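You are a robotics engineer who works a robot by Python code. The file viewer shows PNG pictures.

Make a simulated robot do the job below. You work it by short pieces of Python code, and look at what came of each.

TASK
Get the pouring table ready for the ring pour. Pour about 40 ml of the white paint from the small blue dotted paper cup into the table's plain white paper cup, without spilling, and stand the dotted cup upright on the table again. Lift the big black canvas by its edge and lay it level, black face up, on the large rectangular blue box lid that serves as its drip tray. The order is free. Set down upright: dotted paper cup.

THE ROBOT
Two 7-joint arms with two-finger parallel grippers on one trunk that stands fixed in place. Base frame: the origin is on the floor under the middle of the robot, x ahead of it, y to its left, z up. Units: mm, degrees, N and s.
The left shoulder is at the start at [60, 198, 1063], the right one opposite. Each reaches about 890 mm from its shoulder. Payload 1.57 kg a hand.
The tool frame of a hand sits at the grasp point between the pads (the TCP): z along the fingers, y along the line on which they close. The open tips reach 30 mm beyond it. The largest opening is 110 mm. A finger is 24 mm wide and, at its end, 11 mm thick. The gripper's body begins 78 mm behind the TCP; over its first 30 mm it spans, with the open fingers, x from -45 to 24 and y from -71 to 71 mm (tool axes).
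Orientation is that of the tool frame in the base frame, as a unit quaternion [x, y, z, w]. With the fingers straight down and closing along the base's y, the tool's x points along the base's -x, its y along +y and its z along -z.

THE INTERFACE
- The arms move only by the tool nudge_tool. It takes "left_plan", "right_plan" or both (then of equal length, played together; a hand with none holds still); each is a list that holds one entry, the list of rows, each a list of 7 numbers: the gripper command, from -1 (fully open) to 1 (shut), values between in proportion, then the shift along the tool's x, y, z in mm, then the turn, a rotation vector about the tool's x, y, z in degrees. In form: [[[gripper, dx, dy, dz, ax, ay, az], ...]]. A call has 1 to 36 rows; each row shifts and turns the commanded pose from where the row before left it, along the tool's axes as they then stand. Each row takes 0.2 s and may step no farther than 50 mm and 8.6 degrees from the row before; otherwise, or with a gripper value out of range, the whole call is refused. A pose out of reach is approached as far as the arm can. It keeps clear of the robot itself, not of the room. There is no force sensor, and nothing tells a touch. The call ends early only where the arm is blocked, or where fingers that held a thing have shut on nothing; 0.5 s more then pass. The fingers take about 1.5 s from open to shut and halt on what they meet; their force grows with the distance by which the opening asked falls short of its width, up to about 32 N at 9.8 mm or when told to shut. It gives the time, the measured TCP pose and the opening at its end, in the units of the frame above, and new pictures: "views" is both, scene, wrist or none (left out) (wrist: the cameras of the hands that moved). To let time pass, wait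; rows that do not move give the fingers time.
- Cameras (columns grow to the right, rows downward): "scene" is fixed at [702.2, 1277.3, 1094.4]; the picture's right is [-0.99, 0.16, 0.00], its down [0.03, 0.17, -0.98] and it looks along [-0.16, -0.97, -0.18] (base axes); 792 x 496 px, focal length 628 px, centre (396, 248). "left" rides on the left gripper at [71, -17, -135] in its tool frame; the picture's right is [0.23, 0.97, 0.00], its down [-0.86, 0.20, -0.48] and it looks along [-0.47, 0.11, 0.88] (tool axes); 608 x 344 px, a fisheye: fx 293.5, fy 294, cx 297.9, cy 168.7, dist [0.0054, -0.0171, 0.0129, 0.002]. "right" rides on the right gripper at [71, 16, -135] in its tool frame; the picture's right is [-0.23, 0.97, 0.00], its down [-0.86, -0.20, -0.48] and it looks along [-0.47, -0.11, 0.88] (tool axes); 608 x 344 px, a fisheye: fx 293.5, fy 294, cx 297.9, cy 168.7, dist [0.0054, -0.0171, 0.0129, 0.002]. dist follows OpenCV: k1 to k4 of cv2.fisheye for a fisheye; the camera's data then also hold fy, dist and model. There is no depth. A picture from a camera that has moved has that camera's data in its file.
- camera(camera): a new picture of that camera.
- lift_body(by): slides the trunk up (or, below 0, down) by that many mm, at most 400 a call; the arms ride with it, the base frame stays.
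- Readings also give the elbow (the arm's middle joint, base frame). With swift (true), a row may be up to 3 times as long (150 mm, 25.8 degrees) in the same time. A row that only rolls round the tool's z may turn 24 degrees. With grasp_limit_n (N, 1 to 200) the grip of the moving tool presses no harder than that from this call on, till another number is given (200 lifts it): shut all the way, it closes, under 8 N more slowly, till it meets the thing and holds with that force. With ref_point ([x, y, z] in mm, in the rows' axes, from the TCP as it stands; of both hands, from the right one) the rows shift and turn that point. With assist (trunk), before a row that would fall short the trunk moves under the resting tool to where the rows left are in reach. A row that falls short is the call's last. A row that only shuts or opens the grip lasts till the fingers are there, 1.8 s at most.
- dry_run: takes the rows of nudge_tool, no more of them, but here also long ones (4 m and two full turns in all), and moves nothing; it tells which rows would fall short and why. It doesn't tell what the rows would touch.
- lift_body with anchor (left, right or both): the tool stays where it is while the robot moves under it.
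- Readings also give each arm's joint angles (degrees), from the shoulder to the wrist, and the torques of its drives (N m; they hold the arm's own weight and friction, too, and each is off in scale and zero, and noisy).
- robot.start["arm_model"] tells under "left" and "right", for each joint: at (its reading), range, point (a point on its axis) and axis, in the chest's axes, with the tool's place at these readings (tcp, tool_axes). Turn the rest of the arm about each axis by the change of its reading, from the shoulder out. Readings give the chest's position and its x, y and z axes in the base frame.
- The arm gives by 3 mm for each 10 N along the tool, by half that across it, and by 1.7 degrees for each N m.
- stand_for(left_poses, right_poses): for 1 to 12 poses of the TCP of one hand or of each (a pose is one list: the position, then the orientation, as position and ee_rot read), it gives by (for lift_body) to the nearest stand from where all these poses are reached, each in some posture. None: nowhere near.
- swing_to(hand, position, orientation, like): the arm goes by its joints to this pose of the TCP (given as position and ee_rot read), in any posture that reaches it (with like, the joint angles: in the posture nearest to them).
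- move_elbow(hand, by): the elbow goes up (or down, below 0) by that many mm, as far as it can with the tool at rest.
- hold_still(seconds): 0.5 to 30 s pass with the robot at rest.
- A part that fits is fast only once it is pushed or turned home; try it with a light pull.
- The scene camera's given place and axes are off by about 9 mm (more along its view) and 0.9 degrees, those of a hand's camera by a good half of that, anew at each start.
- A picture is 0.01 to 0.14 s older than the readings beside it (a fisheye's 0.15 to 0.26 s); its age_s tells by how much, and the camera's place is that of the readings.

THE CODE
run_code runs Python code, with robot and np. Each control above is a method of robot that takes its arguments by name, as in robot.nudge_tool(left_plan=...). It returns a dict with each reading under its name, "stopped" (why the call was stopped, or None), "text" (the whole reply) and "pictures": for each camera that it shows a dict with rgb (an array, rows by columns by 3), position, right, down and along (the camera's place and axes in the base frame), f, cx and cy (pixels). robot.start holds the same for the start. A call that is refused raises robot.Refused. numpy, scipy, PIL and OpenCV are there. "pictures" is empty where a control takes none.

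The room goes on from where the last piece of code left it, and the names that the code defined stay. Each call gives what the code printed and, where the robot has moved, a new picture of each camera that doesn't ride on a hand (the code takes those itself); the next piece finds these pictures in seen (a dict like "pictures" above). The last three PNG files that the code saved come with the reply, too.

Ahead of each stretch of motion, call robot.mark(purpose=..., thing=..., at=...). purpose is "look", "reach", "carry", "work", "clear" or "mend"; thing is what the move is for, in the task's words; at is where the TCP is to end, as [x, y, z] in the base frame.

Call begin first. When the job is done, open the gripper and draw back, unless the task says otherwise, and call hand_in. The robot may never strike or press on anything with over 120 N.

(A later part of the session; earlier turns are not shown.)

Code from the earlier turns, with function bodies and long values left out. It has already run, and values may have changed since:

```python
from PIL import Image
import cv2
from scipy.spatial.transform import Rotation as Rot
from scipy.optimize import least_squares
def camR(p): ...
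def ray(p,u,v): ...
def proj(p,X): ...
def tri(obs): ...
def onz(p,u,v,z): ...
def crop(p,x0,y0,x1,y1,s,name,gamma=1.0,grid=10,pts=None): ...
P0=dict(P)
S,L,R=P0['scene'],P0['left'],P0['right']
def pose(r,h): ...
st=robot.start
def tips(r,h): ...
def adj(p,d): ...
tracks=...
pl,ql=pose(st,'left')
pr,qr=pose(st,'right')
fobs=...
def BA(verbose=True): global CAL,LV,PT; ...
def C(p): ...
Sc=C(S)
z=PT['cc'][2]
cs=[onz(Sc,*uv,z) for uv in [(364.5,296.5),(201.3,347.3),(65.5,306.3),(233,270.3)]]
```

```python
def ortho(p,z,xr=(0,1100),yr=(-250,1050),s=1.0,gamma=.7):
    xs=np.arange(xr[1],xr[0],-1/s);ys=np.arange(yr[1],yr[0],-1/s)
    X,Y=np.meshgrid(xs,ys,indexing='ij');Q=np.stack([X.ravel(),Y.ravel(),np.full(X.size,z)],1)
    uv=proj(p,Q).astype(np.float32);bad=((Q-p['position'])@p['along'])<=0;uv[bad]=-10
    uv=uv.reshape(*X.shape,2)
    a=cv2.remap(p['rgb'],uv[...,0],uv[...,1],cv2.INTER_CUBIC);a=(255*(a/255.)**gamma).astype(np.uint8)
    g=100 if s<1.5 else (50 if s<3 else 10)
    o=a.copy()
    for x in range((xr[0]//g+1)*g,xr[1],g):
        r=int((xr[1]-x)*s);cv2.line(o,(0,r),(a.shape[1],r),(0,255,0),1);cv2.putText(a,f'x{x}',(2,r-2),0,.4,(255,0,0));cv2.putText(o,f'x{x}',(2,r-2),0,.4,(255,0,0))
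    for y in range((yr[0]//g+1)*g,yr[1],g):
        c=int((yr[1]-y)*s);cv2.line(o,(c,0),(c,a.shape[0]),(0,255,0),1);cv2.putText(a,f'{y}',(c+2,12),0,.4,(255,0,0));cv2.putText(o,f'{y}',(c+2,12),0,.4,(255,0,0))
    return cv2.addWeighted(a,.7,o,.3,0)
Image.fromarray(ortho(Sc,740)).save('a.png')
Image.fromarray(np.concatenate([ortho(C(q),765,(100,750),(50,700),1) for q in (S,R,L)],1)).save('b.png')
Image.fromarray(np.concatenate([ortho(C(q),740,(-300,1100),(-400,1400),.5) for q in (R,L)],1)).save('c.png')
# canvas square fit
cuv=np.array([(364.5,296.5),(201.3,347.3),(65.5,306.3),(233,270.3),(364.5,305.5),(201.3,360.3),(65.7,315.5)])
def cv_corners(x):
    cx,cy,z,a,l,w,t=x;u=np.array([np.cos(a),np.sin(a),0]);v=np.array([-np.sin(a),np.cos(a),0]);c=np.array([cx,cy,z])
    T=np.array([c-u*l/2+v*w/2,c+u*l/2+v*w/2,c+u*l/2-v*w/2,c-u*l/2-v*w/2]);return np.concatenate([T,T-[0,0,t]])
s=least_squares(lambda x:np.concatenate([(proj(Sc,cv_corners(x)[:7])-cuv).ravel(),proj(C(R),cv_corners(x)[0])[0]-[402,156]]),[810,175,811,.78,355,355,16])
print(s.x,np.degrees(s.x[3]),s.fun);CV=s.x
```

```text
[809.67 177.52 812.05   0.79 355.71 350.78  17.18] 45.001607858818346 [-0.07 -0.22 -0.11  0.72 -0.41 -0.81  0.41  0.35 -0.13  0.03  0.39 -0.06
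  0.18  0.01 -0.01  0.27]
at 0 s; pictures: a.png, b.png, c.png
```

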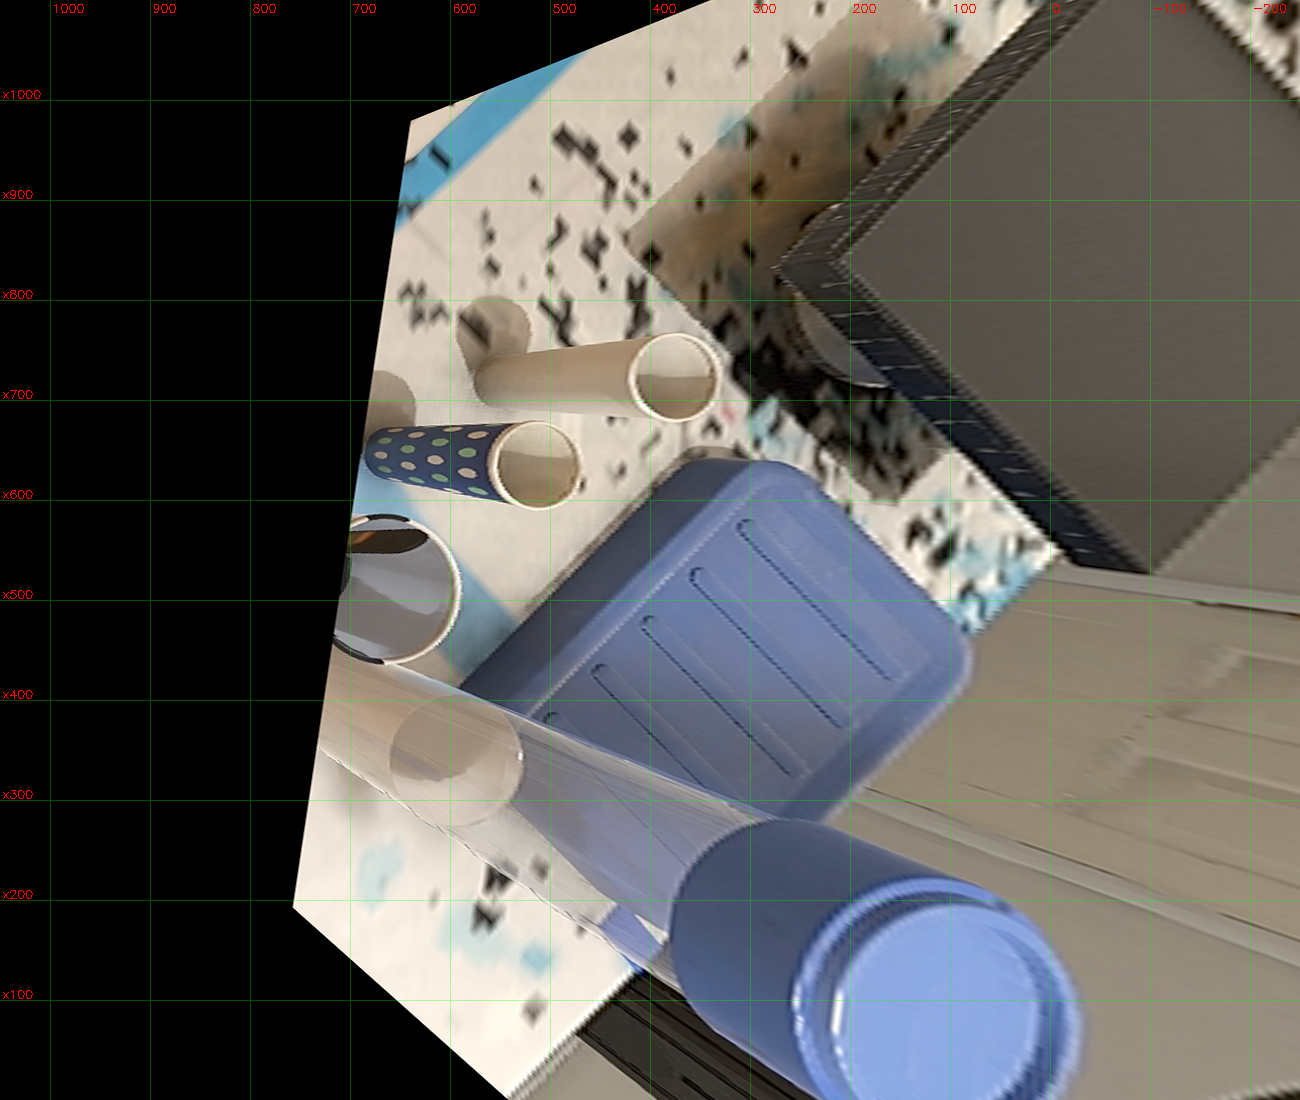

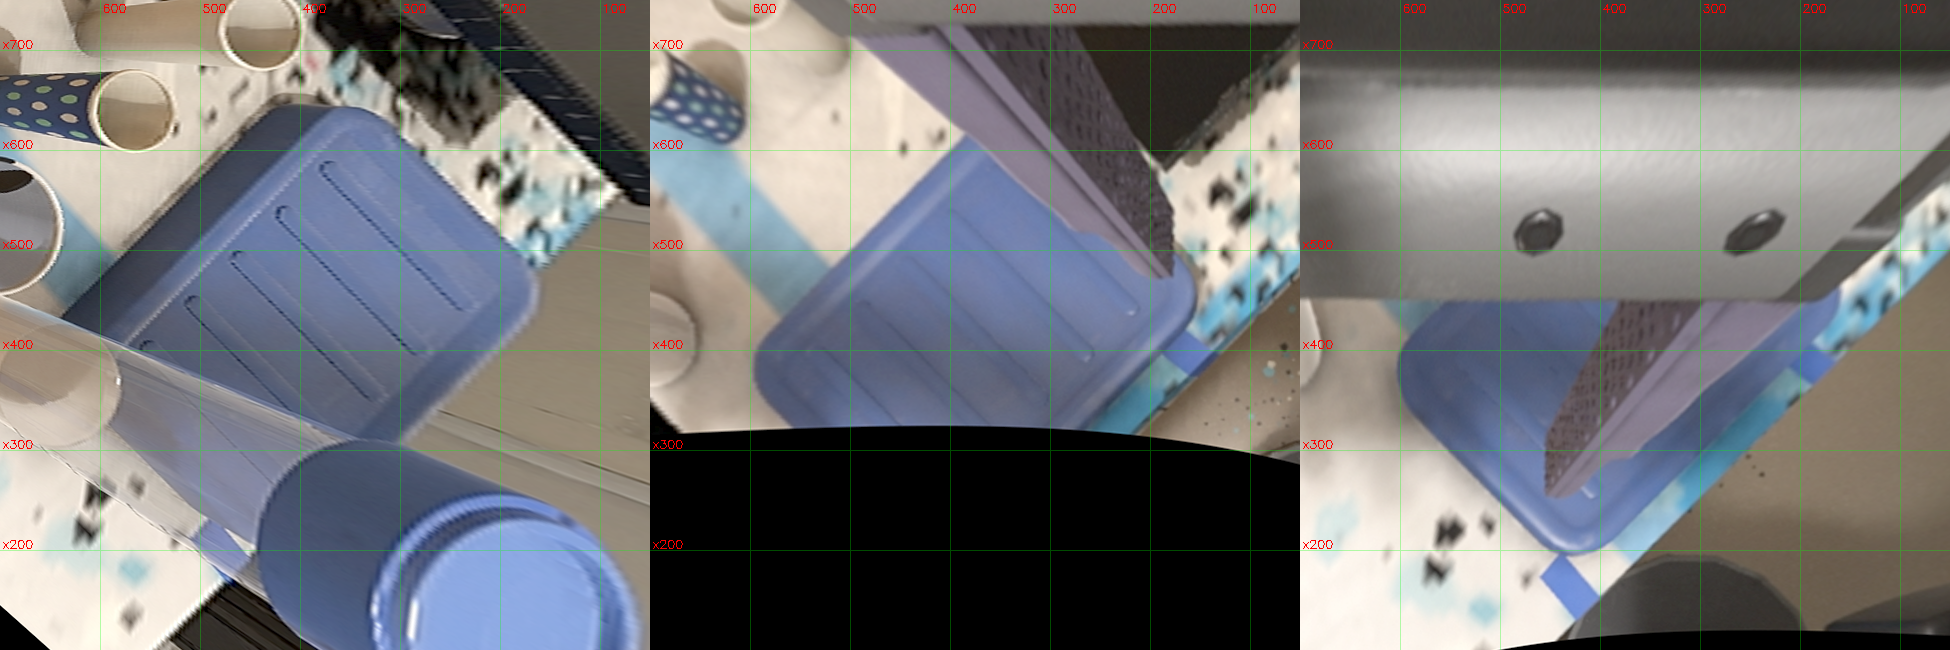

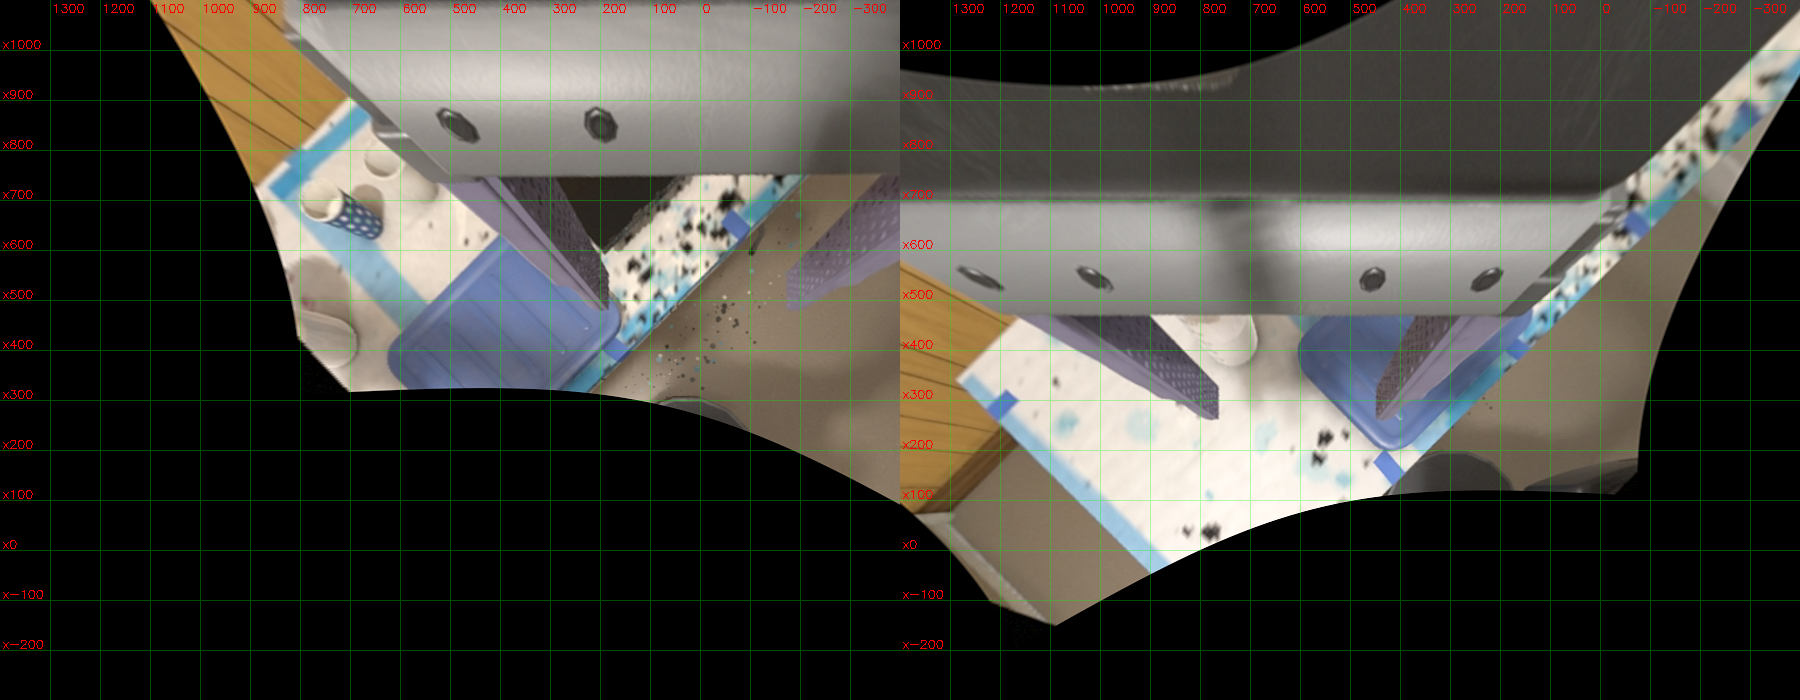

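```python
def AB(a,b,z): return np.array([(a-b)/2**.5,(a+b)/2**.5,z])
def toAB(X): X=np.array(X);return np.stack([(X[...,0]+X[...,1])/2**.5,(X[...,1]-X[...,0])/2**.5,X[...,2]],-1)
def ori(head,pitch,roll):
    # tool z: heading, pitched down; roll 0 = camera (tool +x) on top, + = clockwise seen from behind
    h,p=np.radians([head,pitch]);z=np.array([np.cos(h)*np.cos(p),np.sin(h)*np.cos(p),-np.sin(p)]);x=np.array([np.cos(h)*np.sin(p),np.sin(h)*np.sin(p),np.cos(p)])
    return Rot.from_matrix(np.stack([x,np.cross(z,x),z],1))*Rot.from_euler('z',roll,degrees=True)
Lc=C(L)
for xp in (24,28):
  for uv in [(503,251),(532,301),(92,177),(47,232),(535,304),(556,343),(0,287),(40,222),(78,171)]:
    o,d=ray(Lc,*uv);o=ql.inv().apply(o-pl);d=ql.inv().apply(d);print(uv,o+d*(xp-o[0])/d[0])
def P7(p,q): return [float(v) for v in list(p)+list(q.as_quat())]
for roll in(90,-90):
  for phi in (0,10,20,30):
    db=-162*np.tan(np.radians(phi))
    q=ori(45+phi,0,roll)
    a=P7(AB(535,-447+db,812),q);b=P7(AB(390,-28+db,778),q)
    print(roll,phi,[robot.stand_for(right_poses=x)['text'] for x in ([a],[b],[a,b])])
```

```text
(503, 251) [ 24.    61.23 -77.48]
(532, 301) [ 24.    59.58 -98.64]
(92, 177) [ 24.   -59.32 -77.57]
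(47, 232) [ 24.   -57.69 -99.07]
(535, 304) [ 24.    60.17 -99.81]
(556, 343) [  24.     59.43 -113.18]
(0, 287) [  24.    -58.17 -114.88]
(40, 222) [ 24.   -61.32 -97.32]
(78, 171) [ 24.   -64.81 -76.74]
(503, 251) [ 28.    53.95 -82.51]
(532, 301) [  28.     52.46 -101.68]
(92, 177) [ 28.   -55.22 -82.6 ]
(47, 232) [  28.    -53.74 -102.07]
(535, 304) [  28.     52.99 -102.73]
(556, 343) [  28.     52.32 -114.84]
(0, 287) [  28.    -54.17 -116.38]
(40, 222) [  28.    -57.03 -100.47]
(78, 171) [ 28.   -60.19 -81.84]
90 0 ['by: -100.0', 'by: -300.0', 'by: -300.0']
90 10 ['by: -200.0', 'by: -200.0', 'by: -200.0']
90 20 ['by: -200.0', 'by: 0.0', 'by: -200.0']
90 30 ['by: None', 'by: 0.0', 'by: None']
-90 0 ['by: -100.0', 'by: -400.0', 'by: -400.0']
-90 10 ['by: -200.0', 'by: -200.0', 'by: -200.0']
-90 20 ['by: -200.0', 'by: 0.0', 'by: -200.0']
-90 30 ['by: None', 'by: 0.0', 'by: None']
at 0 s; pictures: scene
```

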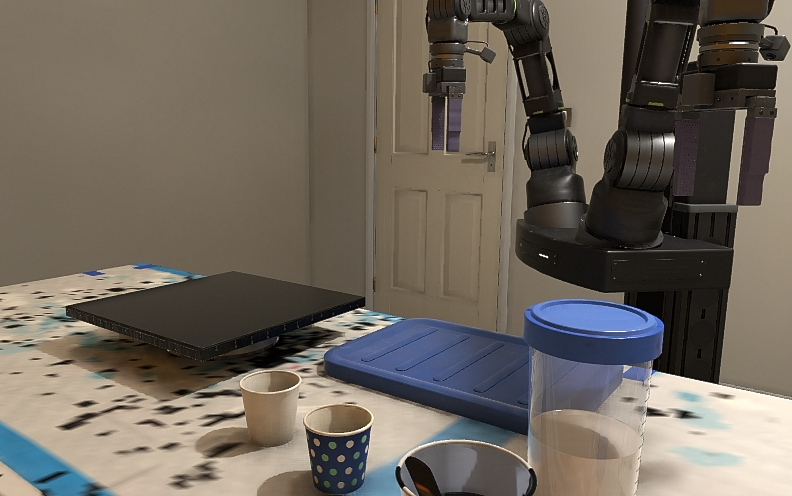

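```python
AM=st['arm_model']
def rod(k,t):
    K=np.array([[0,-k[2],k[1]],[k[2],0,-k[0]],[-k[1],k[0],0]]);return np.eye(3)+np.sin(t)*K+(1-np.cos(t))*K@K
AX={h:[np.array(a)/np.linalg.norm(a) for a in AM[h]['axis']] for h in AM}
def fk(h,j,cz=1061.4):
    m=AM[h];Rm=np.eye(3);t=np.array([1.5,2,cz]);pts=[]
    for i in range(7):
        p=np.array(m['point'][i]);pts.append(Rm@p+t)
        Ri=rod(AX[h][i],np.radians(j[i]-m['at'][i]));t=t+Rm@(p-Ri@p);Rm=Rm@Ri
    return Rm@np.array(m['tcp'])+t,Rm@np.array(m['tool_axes']).T,np.array(pts)
def ik(h,p,q,j0,cz=1061.4,w=0.02,marg=2):
    rg=np.array(AM[h]['range']);Rt=q.as_matrix();j0=np.clip(j0,rg[:,0]+marg+.01,rg[:,1]-marg-.01)
    def f(j):
        P_,R_,_=fk(h,j,cz);return np.concatenate([P_-p,np.degrees(Rot.from_matrix(R_@Rt.T).as_rotvec())*4,w*(j-j0)])
    s=least_squares(f,j0,bounds=(rg[:,0]+marg,rg[:,1]-marg),max_nfev=60)
    return s.x,np.linalg.norm(s.fun[:6])
def sols(h,p,q,cz,n=14):
    rng=np.random.default_rng(0);rg=np.array(AM[h]['range']);out=[]
    for i in range(n):
        j0=np.array(AM[h]['at']) if i==0 else np.array(AM[h]['at'])*[1,1,1,1,0,0,0]+rng.uniform(-1,1,7)*[40,40,60,20,150,70,150]
        j,e=ik(h,p,q,j0,cz)
        if e<1: out.append(j);print('  ',j.round(0),'elbow',fk(h,j,cz)[2][3].round(0))
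    return out
for phi,cz in((0,761),(10,841)):
    db=-162*np.tan(np.radians(phi));q=ori(45+phi,0,90)
    print('pick',phi);sols('right',AB(535,-447+db,808),q,cz,8)
    print('place');sols('right',AB(390,-28+db,778),q,cz,8)
for roll in (0,70):
    print('cup',roll);sols('left',np.array([647,660,785]) if roll==0 else np.array([690,595,850]),ori(38,30,roll),1061)
```

```text
pick 0
   [-35.  40. -29.  99. -46. -51. -58.] elbow [ 253. -166. 1002.]
   [-32.  39. -26.  99. 133.  50. 120.] elbow [ 255. -175. 1002.]
   [  40.   96.   96.   99. -131.   26.  -67.] elbow [ 320. -346.  679.]
   [  9.  39.  26.  99. -51. -32. -84.] elbow [ 281. -288.  960.]
   [  38.   73.   78.   99. -162.   13.  -13.] elbow [ 315. -374.  787.]
   [  38.   73.   78.   99. -162.   13.  -13.] elbow [ 315. -374.  787.]
   [-14.  36.  -2.  99. -50. -42. -70.] elbow [ 266. -230.  991.]
   [-16.  36.  -5.  99. -50. -42. -69.] elbow [ 265. -224.  993.]
place
   [ -72.   31.    4.  140. -145.   70.   68.] elbow [ 115. -110. 1053.]
   [ -42.   37.   34.  140. -149.   79.   54.] elbow [ 203. -128. 1028.]
   [ -47.   36.   30.  140.   32.  -77. -123.] elbow [ 187. -125. 1035.]
   [ -96.   33.  -19.  140. -144.   63.   79.] elbow [  51.  -95. 1054.]
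   [ -52.   34.   25.  140. -147.   76.   59.] elbow [ 174. -122. 1040.]
   [ -50.   35.   27.  140. -148.   77.   58.] elbow [ 179. -123. 1038.]
   [ -80.   31.   -3.  140.   36.  -68. -108.] elbow [  95. -105. 1055.]
pick 10
   [-17.  52. -20.  87. -62. -61. -54.] elbow [ 315. -192. 1019.]
   [-21.  53. -26.  87. 120.  63. 128.] elbow [ 314. -177. 1019.]
   [  31.   63.   50.   87. -103.  -23.  -61.] elbow [ 320. -352.  911.]
   [  7.  50.  13.  87. -77. -45. -61.] elbow [ 320. -276.  993.]
   [  39.   78.   70.   87. -155.  -10.  -26.] elbow [ 317. -372.  834.]
   [  30.   63.   50.   87. -103.  -23.  -61.] elbow [ 320. -351.  912.]
   [ -3.  50.  -0.  87. -71. -51. -59.] elbow [ 318. -244. 1008.]
   [ -5.  50.  -3.  87. -70. -53. -58.] elbow [ 318. -237. 1010.]
place
   [-83.  47. -20. 144.  10. -79. -85.] elbow [ 103.  -32. 1100.]
   [-127.   78.  -54.  144. -162.   67.  141.] elbow [-100.   34.  970.]
   [-83.  47. -20. 144.  11. -79. -85.] elbow [ 102.  -32. 1100.]
cup 0
   [  62.   60.   35.   74. -158.   27.  -65.] elbow [ 211.  468. 1098.]
   [ 61.  60.  34.  74.  21. -27. 117.] elbow [ 214.  466. 1101.]
   [  75.   75.   64.   74. -156.   34.  -96.] elbow [ 169.  488. 1026.]
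   [  72.   69.   55.   74. -156.   32.  -86.] elbow [ 181.  485. 1053.]
   [ 44.  55.   4.  74.  11. -23. 151.] elbow [ 260.  425. 1137.]
   [  54.   57.   21.   74. -162.   25.  -49.] elbow [ 233.  450. 1120.]
   [  63.   61.   36.   74. -158.   27.  -66.] elbow [ 210.  469. 1097.]
   [  21.   59.  -32.   74.   -8.  -22. -161.] elbow [ 315.  357. 1143.]
   [  13.   66.  -49.   74.  -17.  -24. -137.] elbow [ 339.  319. 1127.]
   [  19.   61.  -36.   74.  -10.  -22. -156.] elbow [ 321.  349. 1140.]
   [ 11.  68. -52.  74. 162.  25.  47.] elbow [ 342.  313. 1123.]
   [ 69.  66.  50.  74.  24. -30. 100.] elbow [ 189.  481. 1067.]
   [ 63.  61.  37.  74.  22. -28. 113.] elbow [ 208.  470. 1094.]
   [ 46.  55.   7.  74.  13. -23. 147.] elbow [ 255.  430. 1135.]
cup 70
   [ 56.  55.  39.  79.  37. -35.  34.] elbow [ 229.  449. 1134.]
   [ 34.  48.   4.  79.  35. -25.  62.] elbow [ 272.  392. 1182.]
   [  59.   58.   46.   79. -144.   37. -151.] elbow [ 222.  457. 1120.]
   [  52.   53.   33.   79. -143.   33. -141.] elbow [ 237.  440. 1146.]
   [  7.  55. -38.  79.   8. -16. 118.] elbow [ 323.  304. 1189.]
   [  20.   49.  -17.   79. -154.   19.  -95.] elbow [ 298.  350. 1193.]
   [  40.   49.   13.   79. -144.   27. -125.] elbow [ 262.  406. 1175.]
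   [  41.   49.   15.   79. -143.   28. -127.] elbow [ 259.  411. 1172.]
   [  33.   48.    3.   79. -146.   24. -117.] elbow [ 273.  389. 1183.]
   [  -8.   75.  -73.   79.  -31.  -22. -170.] elbow [ 362.  217. 1131.]
   [ 60.  58.  46.  79.  36. -37.  29.] elbow [ 221.  458. 1118.]
   [ 46.  50.  22.  79.  37. -30.  47.] elbow [ 250.  423. 1163.]
   [ 39.  49.  12.  79.  36. -27.  56.] elbow [ 263.  405. 1175.]
   [  3.  58. -45.  79.  -1. -16. 133.] elbow [ 332.  287. 1183.]
at 0 s; pictures: none, as the robot has not moved
```

```python
def circ(c,r,n=72):
    t=np.linspace(0,2*np.pi,n,endpoint=False);return np.stack([c[0]+r*np.cos(t),c[1]+r*np.sin(t),np.full(n,c[2])],1)
def fitcirc(p,uvs,z):
    X=np.array([onz(p,u,v,z) for u,v in uvs]);s=least_squares(lambda x:np.hypot(X[:,0]-x[0],X[:,1]-x[1])-x[2],[*X[:,:2].mean(0),30]);return s.x
def un(pts,x0,y0,s): return [(x0+u/s-.5,y0+v/s-.5) for u,v in pts]
print('dot',fitcirc(Sc,un([(582,495),(1078,468),(830,373),(830,606)],220,350,7),807.5))
print('white',fitcirc(Sc,un([(135,240),(573,207),(360,140),(340,309)],220,350,7),808.5))
print('dot bot',fitcirc(Sc,un([(655,935),(680,975),(740,1002),(820,1012),(900,1002),(970,970),(1007,920)],220,350,7),740))
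print('white bot',fitcirc(Sc,un([(200,620),(230,658),(290,676),(350,678),(430,666),(490,638),(517,600)],220,350,7),740))
print('jar bottom',fitcirc(Lc,un([(1058,860),(1075,800),(1120,762),(1180,750),(1240,768)],60,0,4),740))
for z in (900,920,940,960): print('jar top',z,fitcirc(Sc,[(524,314),(663.5,326),(585,299.5),(600,339)],z))
for z in (800,820,840,860): print('black',z,fitcirc(Sc,[(395,472),(536,480),(460,439),(410,451),(510,452)],z))
for pitch in (20,30,40):
    print(pitch,robot.stand_for(left_poses=[P7([647,660,785],ori(38,pitch,0)),P7([690,595,850],ori(38,pitch,70))])['text'])
```

```text
dot [646.55 657.91  37.73]
white [717.81 548.18  36.9 ]
dot bot [647.11 660.42  26.38]
white bot [718.39 549.88  26.68]
jar bottom [420.77 737.55  52.09]
jar top 900 [362.76 637.9   76.9 ]
jar top 920 [397.23 702.84  68.96]
jar top 940 [431.7  767.79  61.01]
jar top 960 [466.16 832.73  53.07]
black 800 [542.83 767.19  61.96]
black 820 [553.29 801.21  57.74]
black 840 [563.76 835.23  53.52]
black 860 [574.22 869.25  49.3 ]
20 by: -100.0
30 by: -100.0
40 by: -100.0
at 0 s; pictures: scene
```

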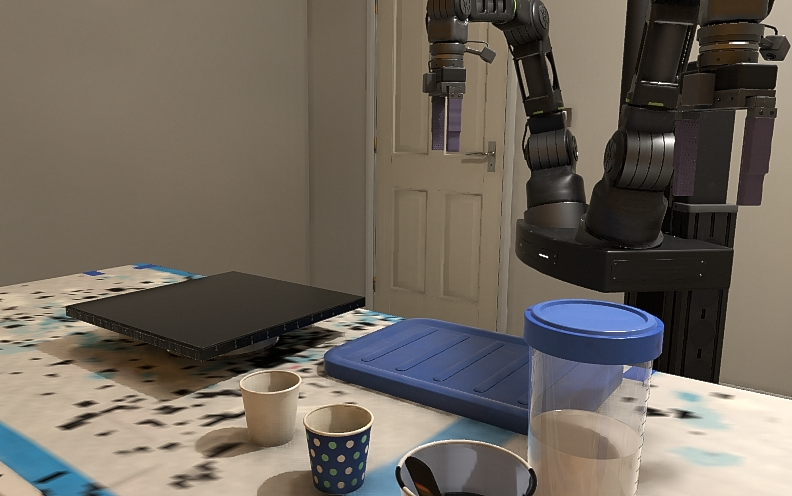

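```python
from scipy.spatial.transform import Slerp
def rows_from(p0,q0,poses,g):
    rows=[];gs=g if np.ndim(g) else [g]*len(poses)
    for (p,q),gg in zip(poses,gs):
        rows.append([float(gg),*map(float,q0.inv().apply(p-p0)),*map(float,np.degrees((q0.inv()*q).as_rotvec()))]);p0,q0=p,q
    return rows
handpts=np.array([[x,y,z] for x in(-12,16) for y in(-68,68) for z in (30,-20)]+[[x,y,z] for x in(-45,24) for y in(-71,0,71) for z in(-78,-125)]+[[95,y,z] for y in(-40,40) for z in(-120,-160)]+[[x,y,z] for x in(-45,45) for y in(-45,45) for z in(-170,-243,-285)],float)
def jar_clear(P_,R_):
    X=P_+handpts@R_.T;dr=np.maximum(np.hypot(X[:,0]-421,X[:,1]-742)-64,0);dz=np.maximum(X[:,2]-935,0);return np.hypot(dr,dz).min(),X[:,2].min()
DOT=np.array([647,660,740.]);WH=np.array([718,550,740.])
qg=ori(33,25,0);pg=DOT+[0,0,36]
hd=np.array([np.cos(np.radians(33)),np.sin(np.radians(33)),0])
j0=np.array(st['left_joint angles'])
for pre in (pg-hd*85+[0,0,100],pg-hd*110+[0,0,150]+[15,-25,0]):
    j1,e=ik('left',pre,qg,np.array([50,45,15,85,15,-25,135.]));print(pre,j1,e)
    for t in np.linspace(0,1,11):
        P_,R_,pts=fk('left',j0+(j1-j0)*t);print('  ',P_.round(0),np.round(jar_clear(P_,R_)))
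    print(robot.stand_for(left_poses=[P7(pre,qg)])['text'])
print(robot.stand_for(left_poses=[P7(pg,qg)])['text'])
ps=[(fk('left',j0+(j1-j0)*t)[0],Rot.from_matrix(fk('left',j0+(j1-j0)*t)[1])) for t in np.linspace(0,1,30)[1:]]+[(pg,qg)]
print(robot.dry_run(left_plan=[rows_from(pl,ql,ps,-1)])['text'])
```

```text
[575.71 613.71 876.  ] [ 62.4   34.41  24.15 104.74  -0.35 -33.09 149.36] 0.009232475523213211
   [ 187.  578. 1054.] [ 199. 1024.]
   [ 229.  606. 1023.] [160. 988.]
   [274. 627. 994.] [122. 961.]
   [320. 643. 969.] [ 63. 928.]
   [366. 652. 946.] [ 28. 894.]
   [410. 656. 927.] [ 22. 865.]
   [452. 654. 911.] [ 29. 844.]
   [490. 649. 898.] [ 30. 829.]
   [524. 640. 889.] [ 17. 825.]
   [553. 628. 881.] [ 22. 833.]
   [576. 614. 876.] [ 57. 852.]
by: 0.0
[569.75 575.09 926.  ] [ 57.12  23.98  22.24 113.3    7.33 -33.1  148.55] 0.008035632064741255
   [ 187.  578. 1054.] [ 199. 1024.]
   [ 232.  600. 1026.] [160. 992.]
   [ 279.  615. 1002.] [123. 969.]
   [326. 625. 981.] [ 83. 938.]
   [372. 629. 964.] [ 58. 910.]
   [416. 629. 951.] [ 46. 887.]
   [456. 624. 941.] [ 58. 873.]
   [492. 616. 934.] [ 63. 864.]
   [524. 604. 929.] [ 64. 866.]
   [550. 591. 927.] [ 61. 879.]
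   [570. 575. 926.] [ 89. 902.]
by: 0.0
by: -200.0
every row is in reach
at 0 s; pictures: scene
```

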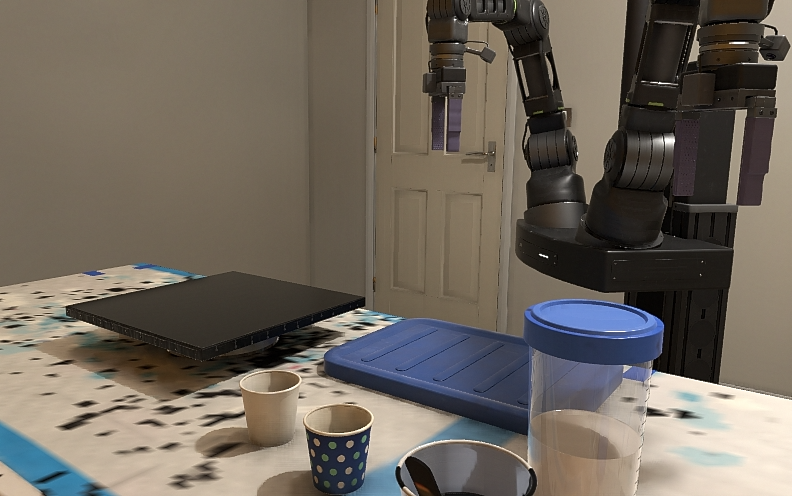

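```python
for ex in (20,40,60,80):
    print(ex,robot.dry_run(left_plan=[rows_from(pl,ql,ps+[(pg+hd*ex,qg)],-1)])['text'])
pre=np.array([540,560,935.])
j1,e=ik('left',pre,qg,np.array([60,25,30,115,10,-33,140.]));print(pre,j1,e)
for t in np.linspace(0,1,11):
    P_,R_,pts=fk('left',j0+(j1-j0)*t);print('  ',P_.round(0),np.round(jar_clear(P_,R_)),pts[5].round(0))
print(ik('left',pg,qg,j1))
```

```text
20 every row is in reach
40 every row is in reach
60 every row is in reach
80 every row is in reach
[540. 560. 935.] [ 66.21  19.57  30.68 120.78   6.73 -35.19 148.14] 0.0036621762107199984
   [ 187.  578. 1054.] [ 199. 1024.] [ 187.  578. 1297.]
   [ 230.  597. 1025.] [162. 990.] [ 209.  578. 1266.]
   [275. 610. 999.] [127. 966.] [ 231.  575. 1236.]
   [320. 617. 978.] [ 90. 936.] [ 252.  568. 1206.]
   [363. 619. 960.] [ 64. 907.] [ 272.  558. 1177.]
   [404. 616. 947.] [ 56. 884.] [ 290.  545. 1149.]
   [441. 610. 938.] [ 56. 871.] [ 307.  528. 1123.]
   [474. 600. 932.] [ 58. 863.] [ 322.  509. 1099.]
   [502. 588. 930.] [ 60. 867.] [ 335.  488. 1076.]
   [524. 575. 932.] [ 69. 884.] [ 346.  465. 1056.]
   [540. 560. 935.] [ 87. 911.] [ 355.  440. 1038.]
(array([ 58.68,  59.97,  24.42,  73.84,  -4.09, -26.57, 144.47]), np.float64(0.01093749005488623))
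at 0 s; pictures: scene
```

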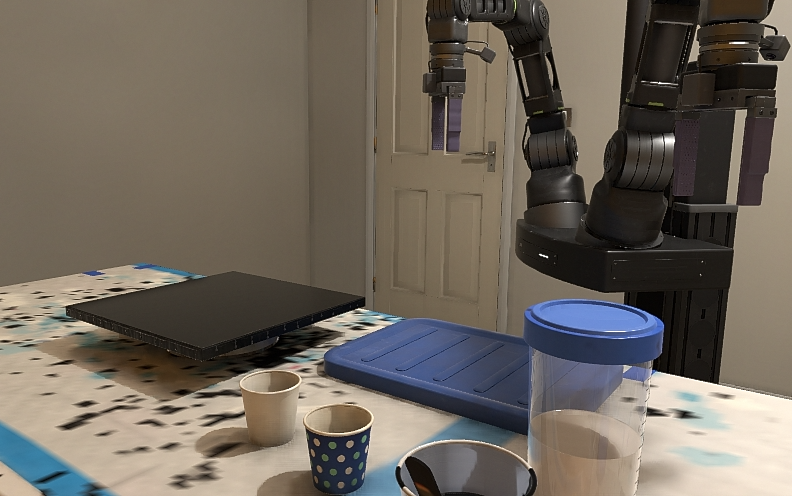

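```python
def pic(c):
    p=robot.camera(camera=c)['pictures'][c];p['cam']=c;return p
def show(p,name,s=2,gamma=1.0,pts=None): crop(p,0,0,p['rgb'].shape[1],p['rgb'].shape[0],s,name,gamma,grid=20,pts=pts)
robot.mark(purpose='reach',thing='small blue dotted paper cup',at=pg.tolist())
r=robot.swing_to(hand='left',position=pre.tolist(),orientation=qg.as_quat().tolist(),like=j1.tolist())
print(r['text'])
L1=pic('left');S1=pic('scene');r1=r
def cuppts(p): return proj(C(p),np.concatenate([circ(DOT+[0,0,68],37.5),circ(DOT,26.5,36),circ(WH+[0,0,68.5],36.8),circ(WH,26.5,36)]))
show(L1,'a.png',pts=cuppts(L1))
```

```text
time: 4.9
left_position: [539.9, 560.6, 934.8]
left_ee_rot: [0.809, 0.237, 0.516, -0.152]
left_width: 109.8
left_joint angles: [66.8, 19.3, 31.3, 120.8, 6.6, -35.0, 147.9]
left_joint torques: [-2.97, -13.21, 4.59, -5.21, -0.38, -0.89, -0.04]
left_elbow: [129.0, 400.2, 1289.0]
right_position: [389.3, 40.9, 1099.9]
right_ee_rot: [-0.001, 1.0, 0.0, -0.001]
right_width: 110.0
right_joint angles: [-55.5, 19.7, -13.9, 93.7, -10.3, 80.9, 44.6]
right_joint torques: [-1.32, -9.04, 1.73, -5.63, -0.07, 0.13, 0.06]
right_elbow: [146.4, -194.1, 1362.2]
trunk travel left (down, up): [-511.0, 79.0]
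chest position: [0.4, 0.6, 1061.0]
chest axes: [[1.0, 0.0, -0.0011], [0.0, 1.0, -0.0012], [0.0011, 0.0012, 1.0]]
at 5 s; pictures: scene, a.png
```

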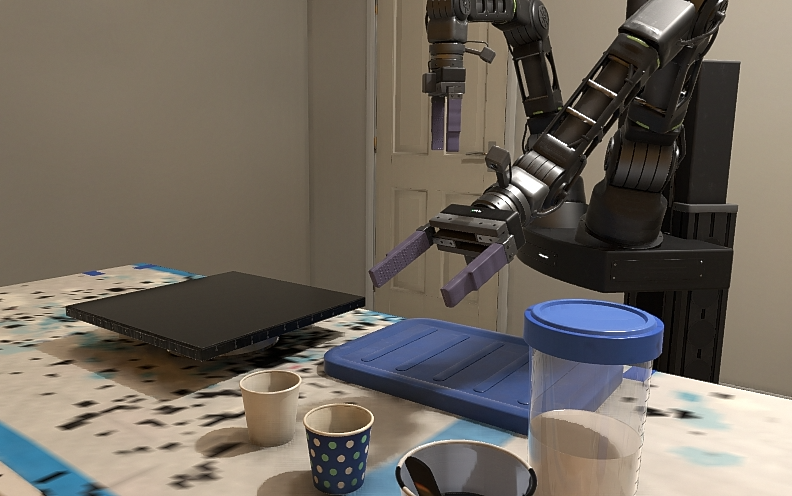

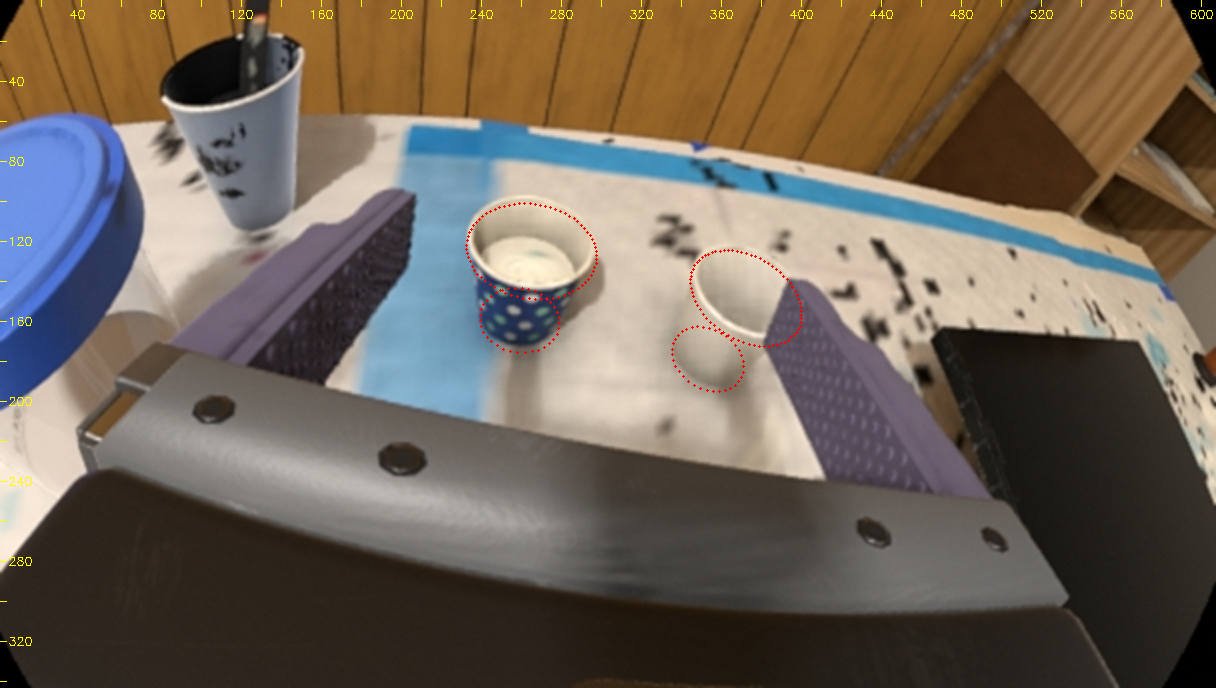

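```python
def picavg(c,n=6):
    ps=[pic(c) for i in range(n)];p=ps[-1];p['rgb']=np.mean([q['rgb'] for q in ps],0).round().astype(np.uint8);return p
L1=picavg('left')
crop(L1,220,85,320,185,10,'a.png',1.5)
crop(L1,310,90,500,225,7,'b.png',1.5)
crop(S1,350,200,530,320,6,'c.png',.7,pts=proj(C(S1),tips(r1,'left')))
```

```text
at 5 s; pictures: a.png, b.png, c.png
```

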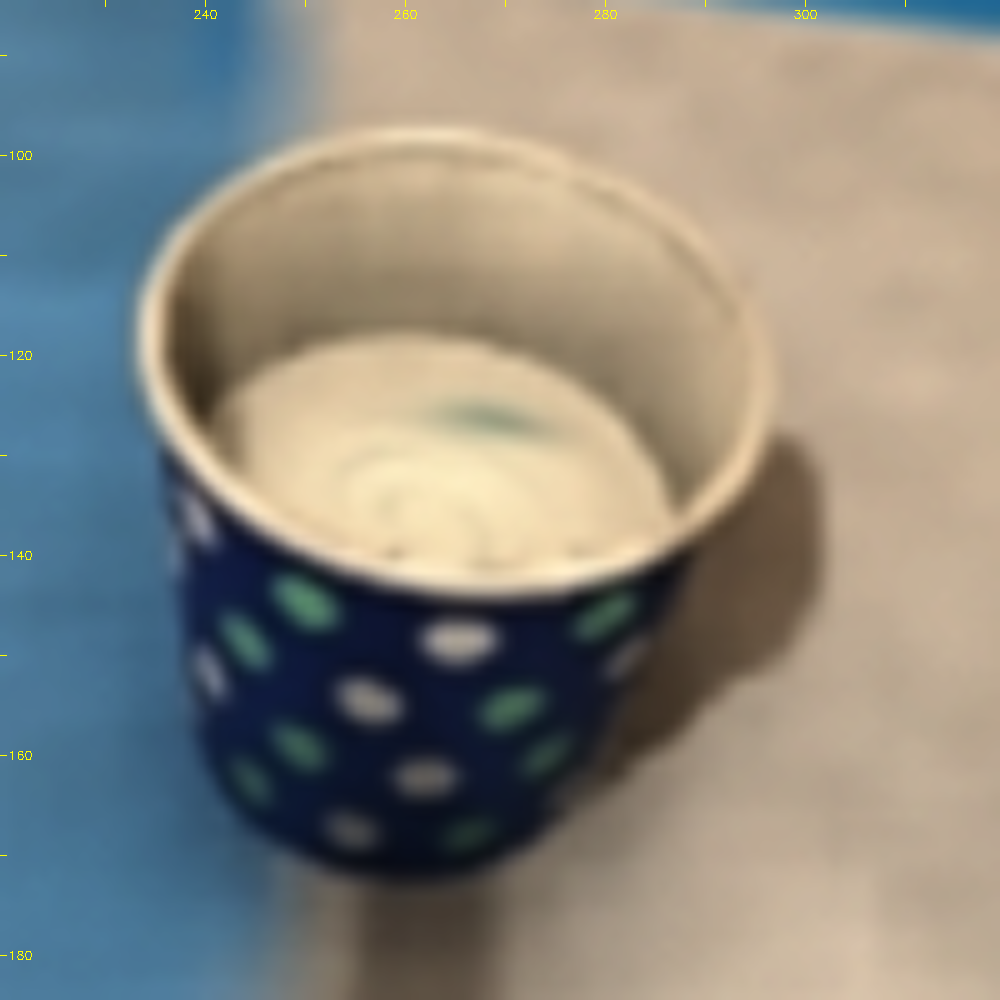

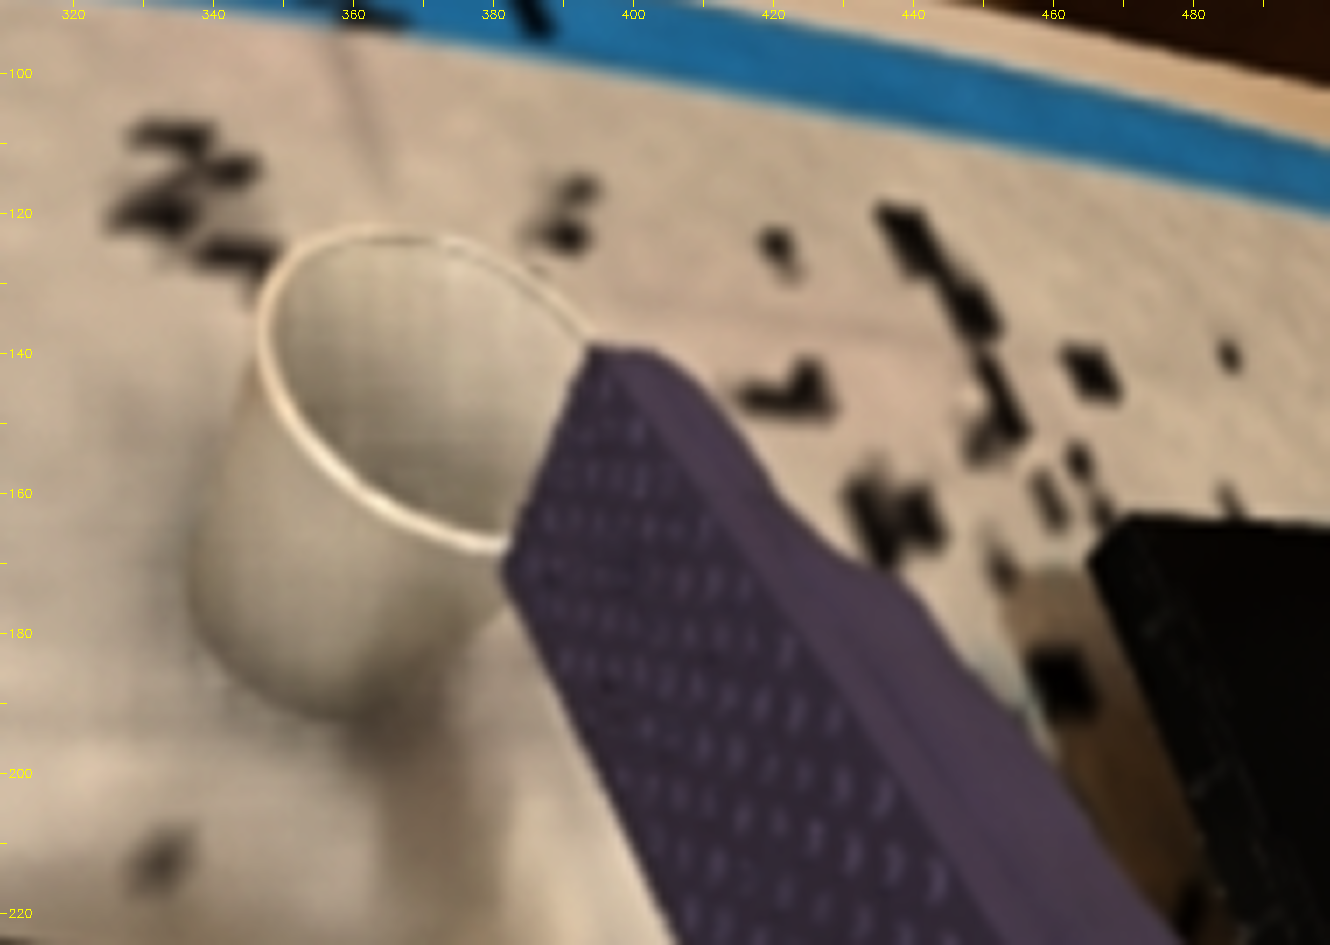

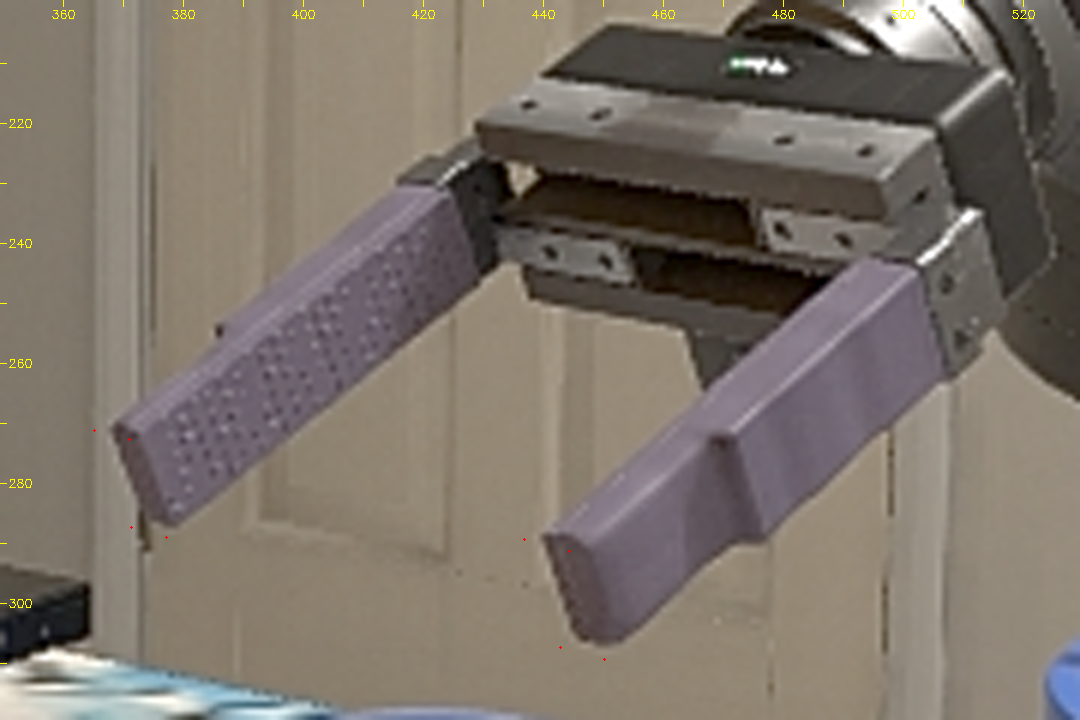

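```python
p1,q1=pose(r1,'left')
# exact orientation from the camera's axes (more digits than ee_rot)
fobs+= [(S,p1,q1,110,1,1,371.7,270.5),(S,p1,q1,110,-1,1,377.7,287.2),(S,p1,q1,110,1,-1,439.7,288.6),(S,p1,q1,110,-1,-1,446,306)]
print(proj(C(S),tips(r1,'left')))
for uv in [(332.5,212.5),(392,116.7),(390.3,123.3),(420.3,124.7),(465.5,143),(485,140.3),(461,187),(452.7,170.5)]:
    print(uv,proj(Sc,onz(C(L1),*uv,740))[0])
crop(S,0,370,260,496,5,'a.png',pts=[proj(Sc,onz(C(L1),*uv,740))[0] for uv in [(392,116.7),(390.3,123.3),(420.3,124.7),(465.5,143),(485,140.3),(461,187),(452.7,170.5)]])
```

```text
[[442.76 307.34]
 [436.86 289.39]
 [450.18 309.41]
 [444.33 291.28]
 [377.14 289.03]
 [370.95 272.71]
 [371.31 287.4 ]
 [365.1  271.23]]
(332.5, 212.5) [325.33 429.25]
(392, 116.7) [117.14 452.81]
(390.3, 123.3) [136.21 449.32]
(420.3, 124.7) [ 98.54 434.39]
(465.5, 143) [ 80.83 403.51]
(485, 140.3) [ 42.18 393.77]
(461, 187) [178.15 392.  ]
(452.7, 170.5) [158.6  400.42]
at 5 s; pictures: a.png
```

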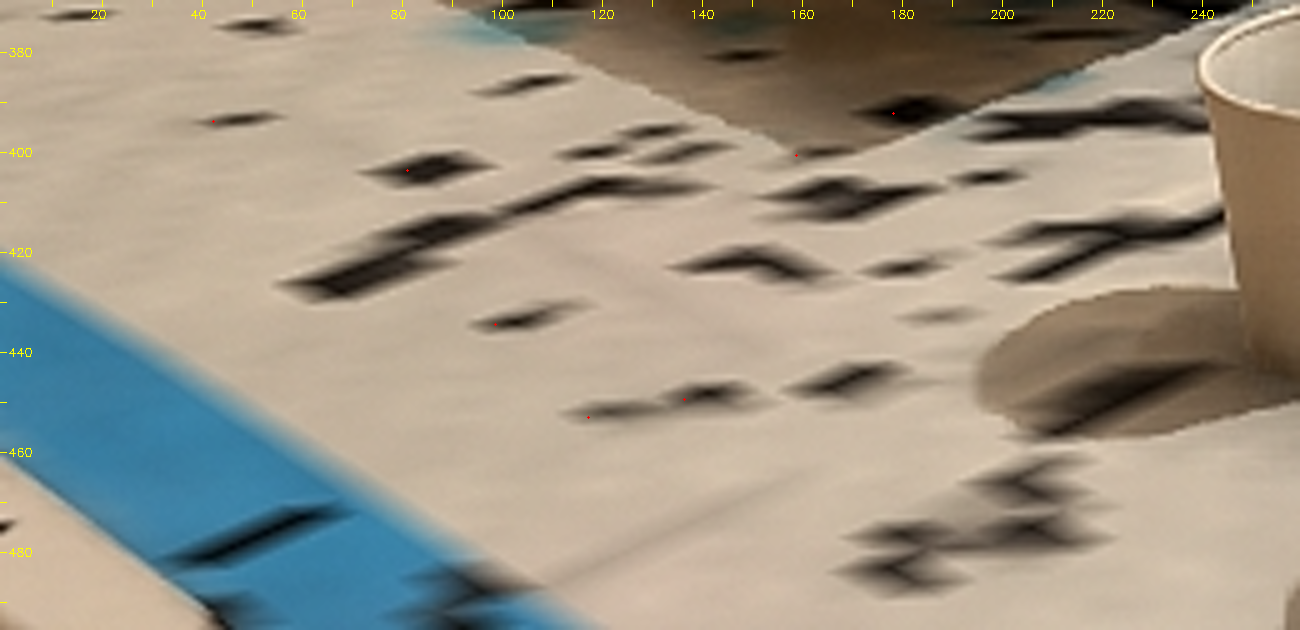

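```python
tracks+=[('t1','T',[(L1,392,116.7),(S,121.5,451.7)],.7),('t2','T',[(L1,390.3,123.3),(S,141,448.3)],.7),('t3','T',[(L1,420.3,124.7),(S,103.5,433.5)],.7),
('t4','T',[(L1,465.5,143),(S,85,403.2)],.7),('t5','T',[(L1,485,140.3),(S,47,393.3)],.7),('t6','T',[(L1,461,187),(S,181.5,391.5)],.7),('t7','T',[(L1,452.7,170.5),(S,163.5,399.8)],.7),
('t8','T',[(L1,332.5,212.5),(R,534,146)],.7),
('c2','Cv',[(L1,471,163),(S,201.3,347.3)],1),('c3','Cv',[(L1,569,171),(S,65.5,306.3)],1)]
tracks=[t for t in tracks if t[0] not in('dot','white','cc')]+[('cc','Cv',[(S,364.5,296.5),(R,402,156)],1),
('dot',None,[(S,338,418.8),(R,584,149),(L1,264.9,119.3)],.8),('white',None,[(S,270.2,381),(R,549.5,185)],1)]
BA()
Sc=C(S)
def circres(p,uvs,c,r):
    pc=C(p);ring=proj(pc,circ(c,r,360));out=[]
    for uv in uvs:
        d=ring-uv;i=np.argmin((d**2).sum(1));t=ring[(i+1)%360]-ring[i-1];t/=np.linalg.norm(t);out.append(d[i,0]*t[1]-d[i,1]*t[0])
    return np.array(out)
dot_rim=[(S,un([(582,495),(1078,468),(830,373),(830,606)],220,350,7)),(L1,un([(138,320),(420,126),(777,375),(490,598),(210,195),(690,545),(230,520),(680,210)],220,85,10))]
dot_bot=[(S,un([(655,935),(680,975),(740,1002),(820,1012),(900,1002),(970,970),(1007,920)],220,350,7)),(L1,un([(215,785),(270,845),(340,877),(420,885),(490,869),(550,825)],220,85,10))]
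wh_rim=[(S,un([(135,240),(573,207),(360,140),(340,309)],220,350,7)),(L1,un([(257,330),(380,224),(290,250),(330,482),(480,553),(540,275)],310,90,7))]
wh_bot=[(S,un([(200,620),(230,658),(290,676),(350,678),(430,666),(490,638),(517,600)],220,350,7)),(L1,un([(188,600),(215,660),(280,708),(340,720)],310,90,7))]
for nm,rim,bot,c0 in(('dot',dot_rim,dot_bot,DOT),('wh',wh_rim,wh_bot,WH)):
    s=least_squares(lambda x:np.concatenate([circres(p,u,[x[0],x[1],x[2]],x[3]) for p,u in rim]+[circres(p,u,[x[0],x[1],x[4]],x[5]) for p,u in bot]),[c0[0],c0[1],808,37,740,26],diff_step=1e-4)
    print(nm,s.x,np.abs(s.fun).max())
```

```text
cost 34.702101095819025 89
{'scene': array([ 3.26, -2.04, 11.62,  0.15,  0.49, -0.75]), 'left': array([-1.53,  5.2 ,  7.74, -0.13,  0.09, -0.1 ]), 'right': array([ 1.04,  2.41, 11.01, -0.15, -0.05,  0.27])} [ 2.08  1.81 -1.73] {'Cv': np.float64(811.9292959431903), 'Rb': np.float64(761.5612552239918), 'T': np.float64(741.0996217356126)} [1.51 2.09 1.42 0.09 0.09 0.07 0.71 0.93 2.11 0.16 0.15 0.13 0.62 0.9
 2.13 0.2  0.14 0.15 0.99 0.34 1.57 1.79 1.81 1.54]
cy1 [143.26 513.08 741.11] [(-0.2, 0.0), (0.1, 0.3)]
b1 [184.66 565.34 741.1 ] [(-0.3, 0.2), (0.3, 0.0)]
b2 [225.5  550.67 741.09] [(0.5, -0.3), (-0.4, -0.4)]
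b3 [232.99 509.01 741.09] [(0.2, -0.1), (-0.1, -0.2)]
b4 [202.73 615.77 741.09] [(-0.1, 0.1), (0.1, -0.1)]
b5 [220.06 666.46 741.06] [(-0.2, 0.5), (0.4, -0.4)]
tape1 [380.38 167.8  741.11] [(0.2, -0.4), (-0.0, 0.3)]
s1 [617.37 468.9  741.11] [(0.0, 0.1), (-0.1, 0.1)]
s2 [631.21 429.75 741.13] [(-0.0, 0.2), (-0.1, -0.1)]
r1a [444.83 220.62 761.55] [(0.7, -0.3), (0.0, 0.7)]
r2a [397.99 266.45 761.55] [(0.4, -0.4), (0.0, 0.4)]
r3a [352.02 311.81 761.56] [(-0.2, -0.0), (0.1, -0.2)]
r2b [537.43 405.66 761.59] [(-0.2, 0.7), (-0.4, -0.4)]
r3b [490.7  450.38 761.56] [(0.1, -0.0), (-0.0, 0.1)]
r4b [446.6  497.77 761.56] [(0.3, -0.0), (-0.1, 0.4)]
t1 [884.6  565.78 741.09] [(0.2, -0.2), (0.1, 0.1)]
t2 [864.94 560.5  741.1 ] [(0.0, -0.0), (0.0, 0.0)]
t3 [916.81 516.34 741.1 ] [(0.0, 0.0), (0.0, 0.0)]
t4 [964.98 421.19 741.08] [(-0.0, -0.1), (0.0, -0.1)]
t5 [1025.77  380.22  741.11] [(-0.0, 0.1), (-0.0, 0.0)]
t6 [845.41 399.05 741.1 ] [(0.1, -0.1), (0.1, 0.1)]
t7 [865.03 424.86 741.14] [(-0.2, 0.3), (-0.2, 0.1)]
t8 [650.7  541.02 741.1 ] [(0.0, -0.0), (-0.0, -0.1)]
c2 [812.98 425.06 811.98] [(0.2, 0.2), (-0.0, 0.8)]
c3 [1061.92  173.74  811.86] [(-0.3, -0.6), (0.2, -1.2)]
cc [561.65 176.59 811.95] [(-0.1, 0.3), (-0.1, -0.1)]
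dot [648.25 661.94 809.67] [(0.2, 0.2), (0.4, -0.3), (0.5, -0.2)]
white [719.13 551.17 810.42] [(0.0, 0.0), (0.0, 0.1)]
dot [647.91 661.36 810.05  37.07 741.51  26.66] 0.8502987640537149
wh [719.42 550.46 810.43  36.6  741.12  26.61] 0.8011333411212169
at 5 s; pictures: none, as the robot has not moved
```

```python
DOT=np.array([648,661.3,741.]);WH=np.array([719.4,550.5,741.])
pg=DOT+[0,0,36]
CMD={'left':(pre.copy(),qg),'right':(pr,qr)}
def ease(n): 
    t=np.linspace(0,1,n+1)[1:];return t*t*(3-2*t)
def bez(ps,t):
    ps=[np.array(p,float) for p in ps]
    while len(ps)>1: ps=[a+(b-a)*t for a,b in zip(ps,ps[1:])]
    return ps[0]
def curve(h,ps,q1,n):
    p0,q0=CMD[h];sl=Slerp([0,1],Rot.concatenate([q0,q1]))
    return [(bez([p0]+list(ps),t),sl(t)) for t in ease(n)]
def go(h,poses,g,dry=False,**kw):
    global last
    rows=rows_from(*CMD[h],poses,g)
    d=robot.dry_run(**{h+'_plan':[rows]})['text']
    if dry or 'every row' not in d: print('DRY',d);return None
    r=robot.nudge_tool(**{h+'_plan':[rows]},**kw);last=r
    p,q=pose(r,h)
    CMD[h]=poses[-1] if not r['stopped'] else (p,q)
    print('t',r['time'],'stopped',r['stopped'],'pos',p,'err',p-poses[-1][0],'rot err',np.degrees((q*poses[-1][1].inv()).as_rotvec()),'w',r[h+'_width'],'j',r[h+'_joint angles'],'tq',r[h+'_joint torques'],'cz',r['chest position'][2])
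    return r
r2=go('left',curve('left',[pg-hd*95+[0,0,75],pg-hd*45+[0,0,21],pg],qg,11),-1)
L2=picavg('left');show(L2,'a.png',pts=cuppts(L2));crop(L2,215,60,385,230,6,'b.png',1.3)
```

```text
t 7.4 stopped None pos [649.7 662.7 777.9] err [1.7 1.4 0.9] rot err [ 0.07  0.12 -0.3 ] w 109.8 j [59.7, 59.9, 26.2, 73.8, -3.7, -26.0, 142.4] tq [-4.29, -19.41, 5.71, -4.58, -0.34, -0.98, -0.02] cz 1061.5
at 7 s; pictures: scene, a.png, b.png
```

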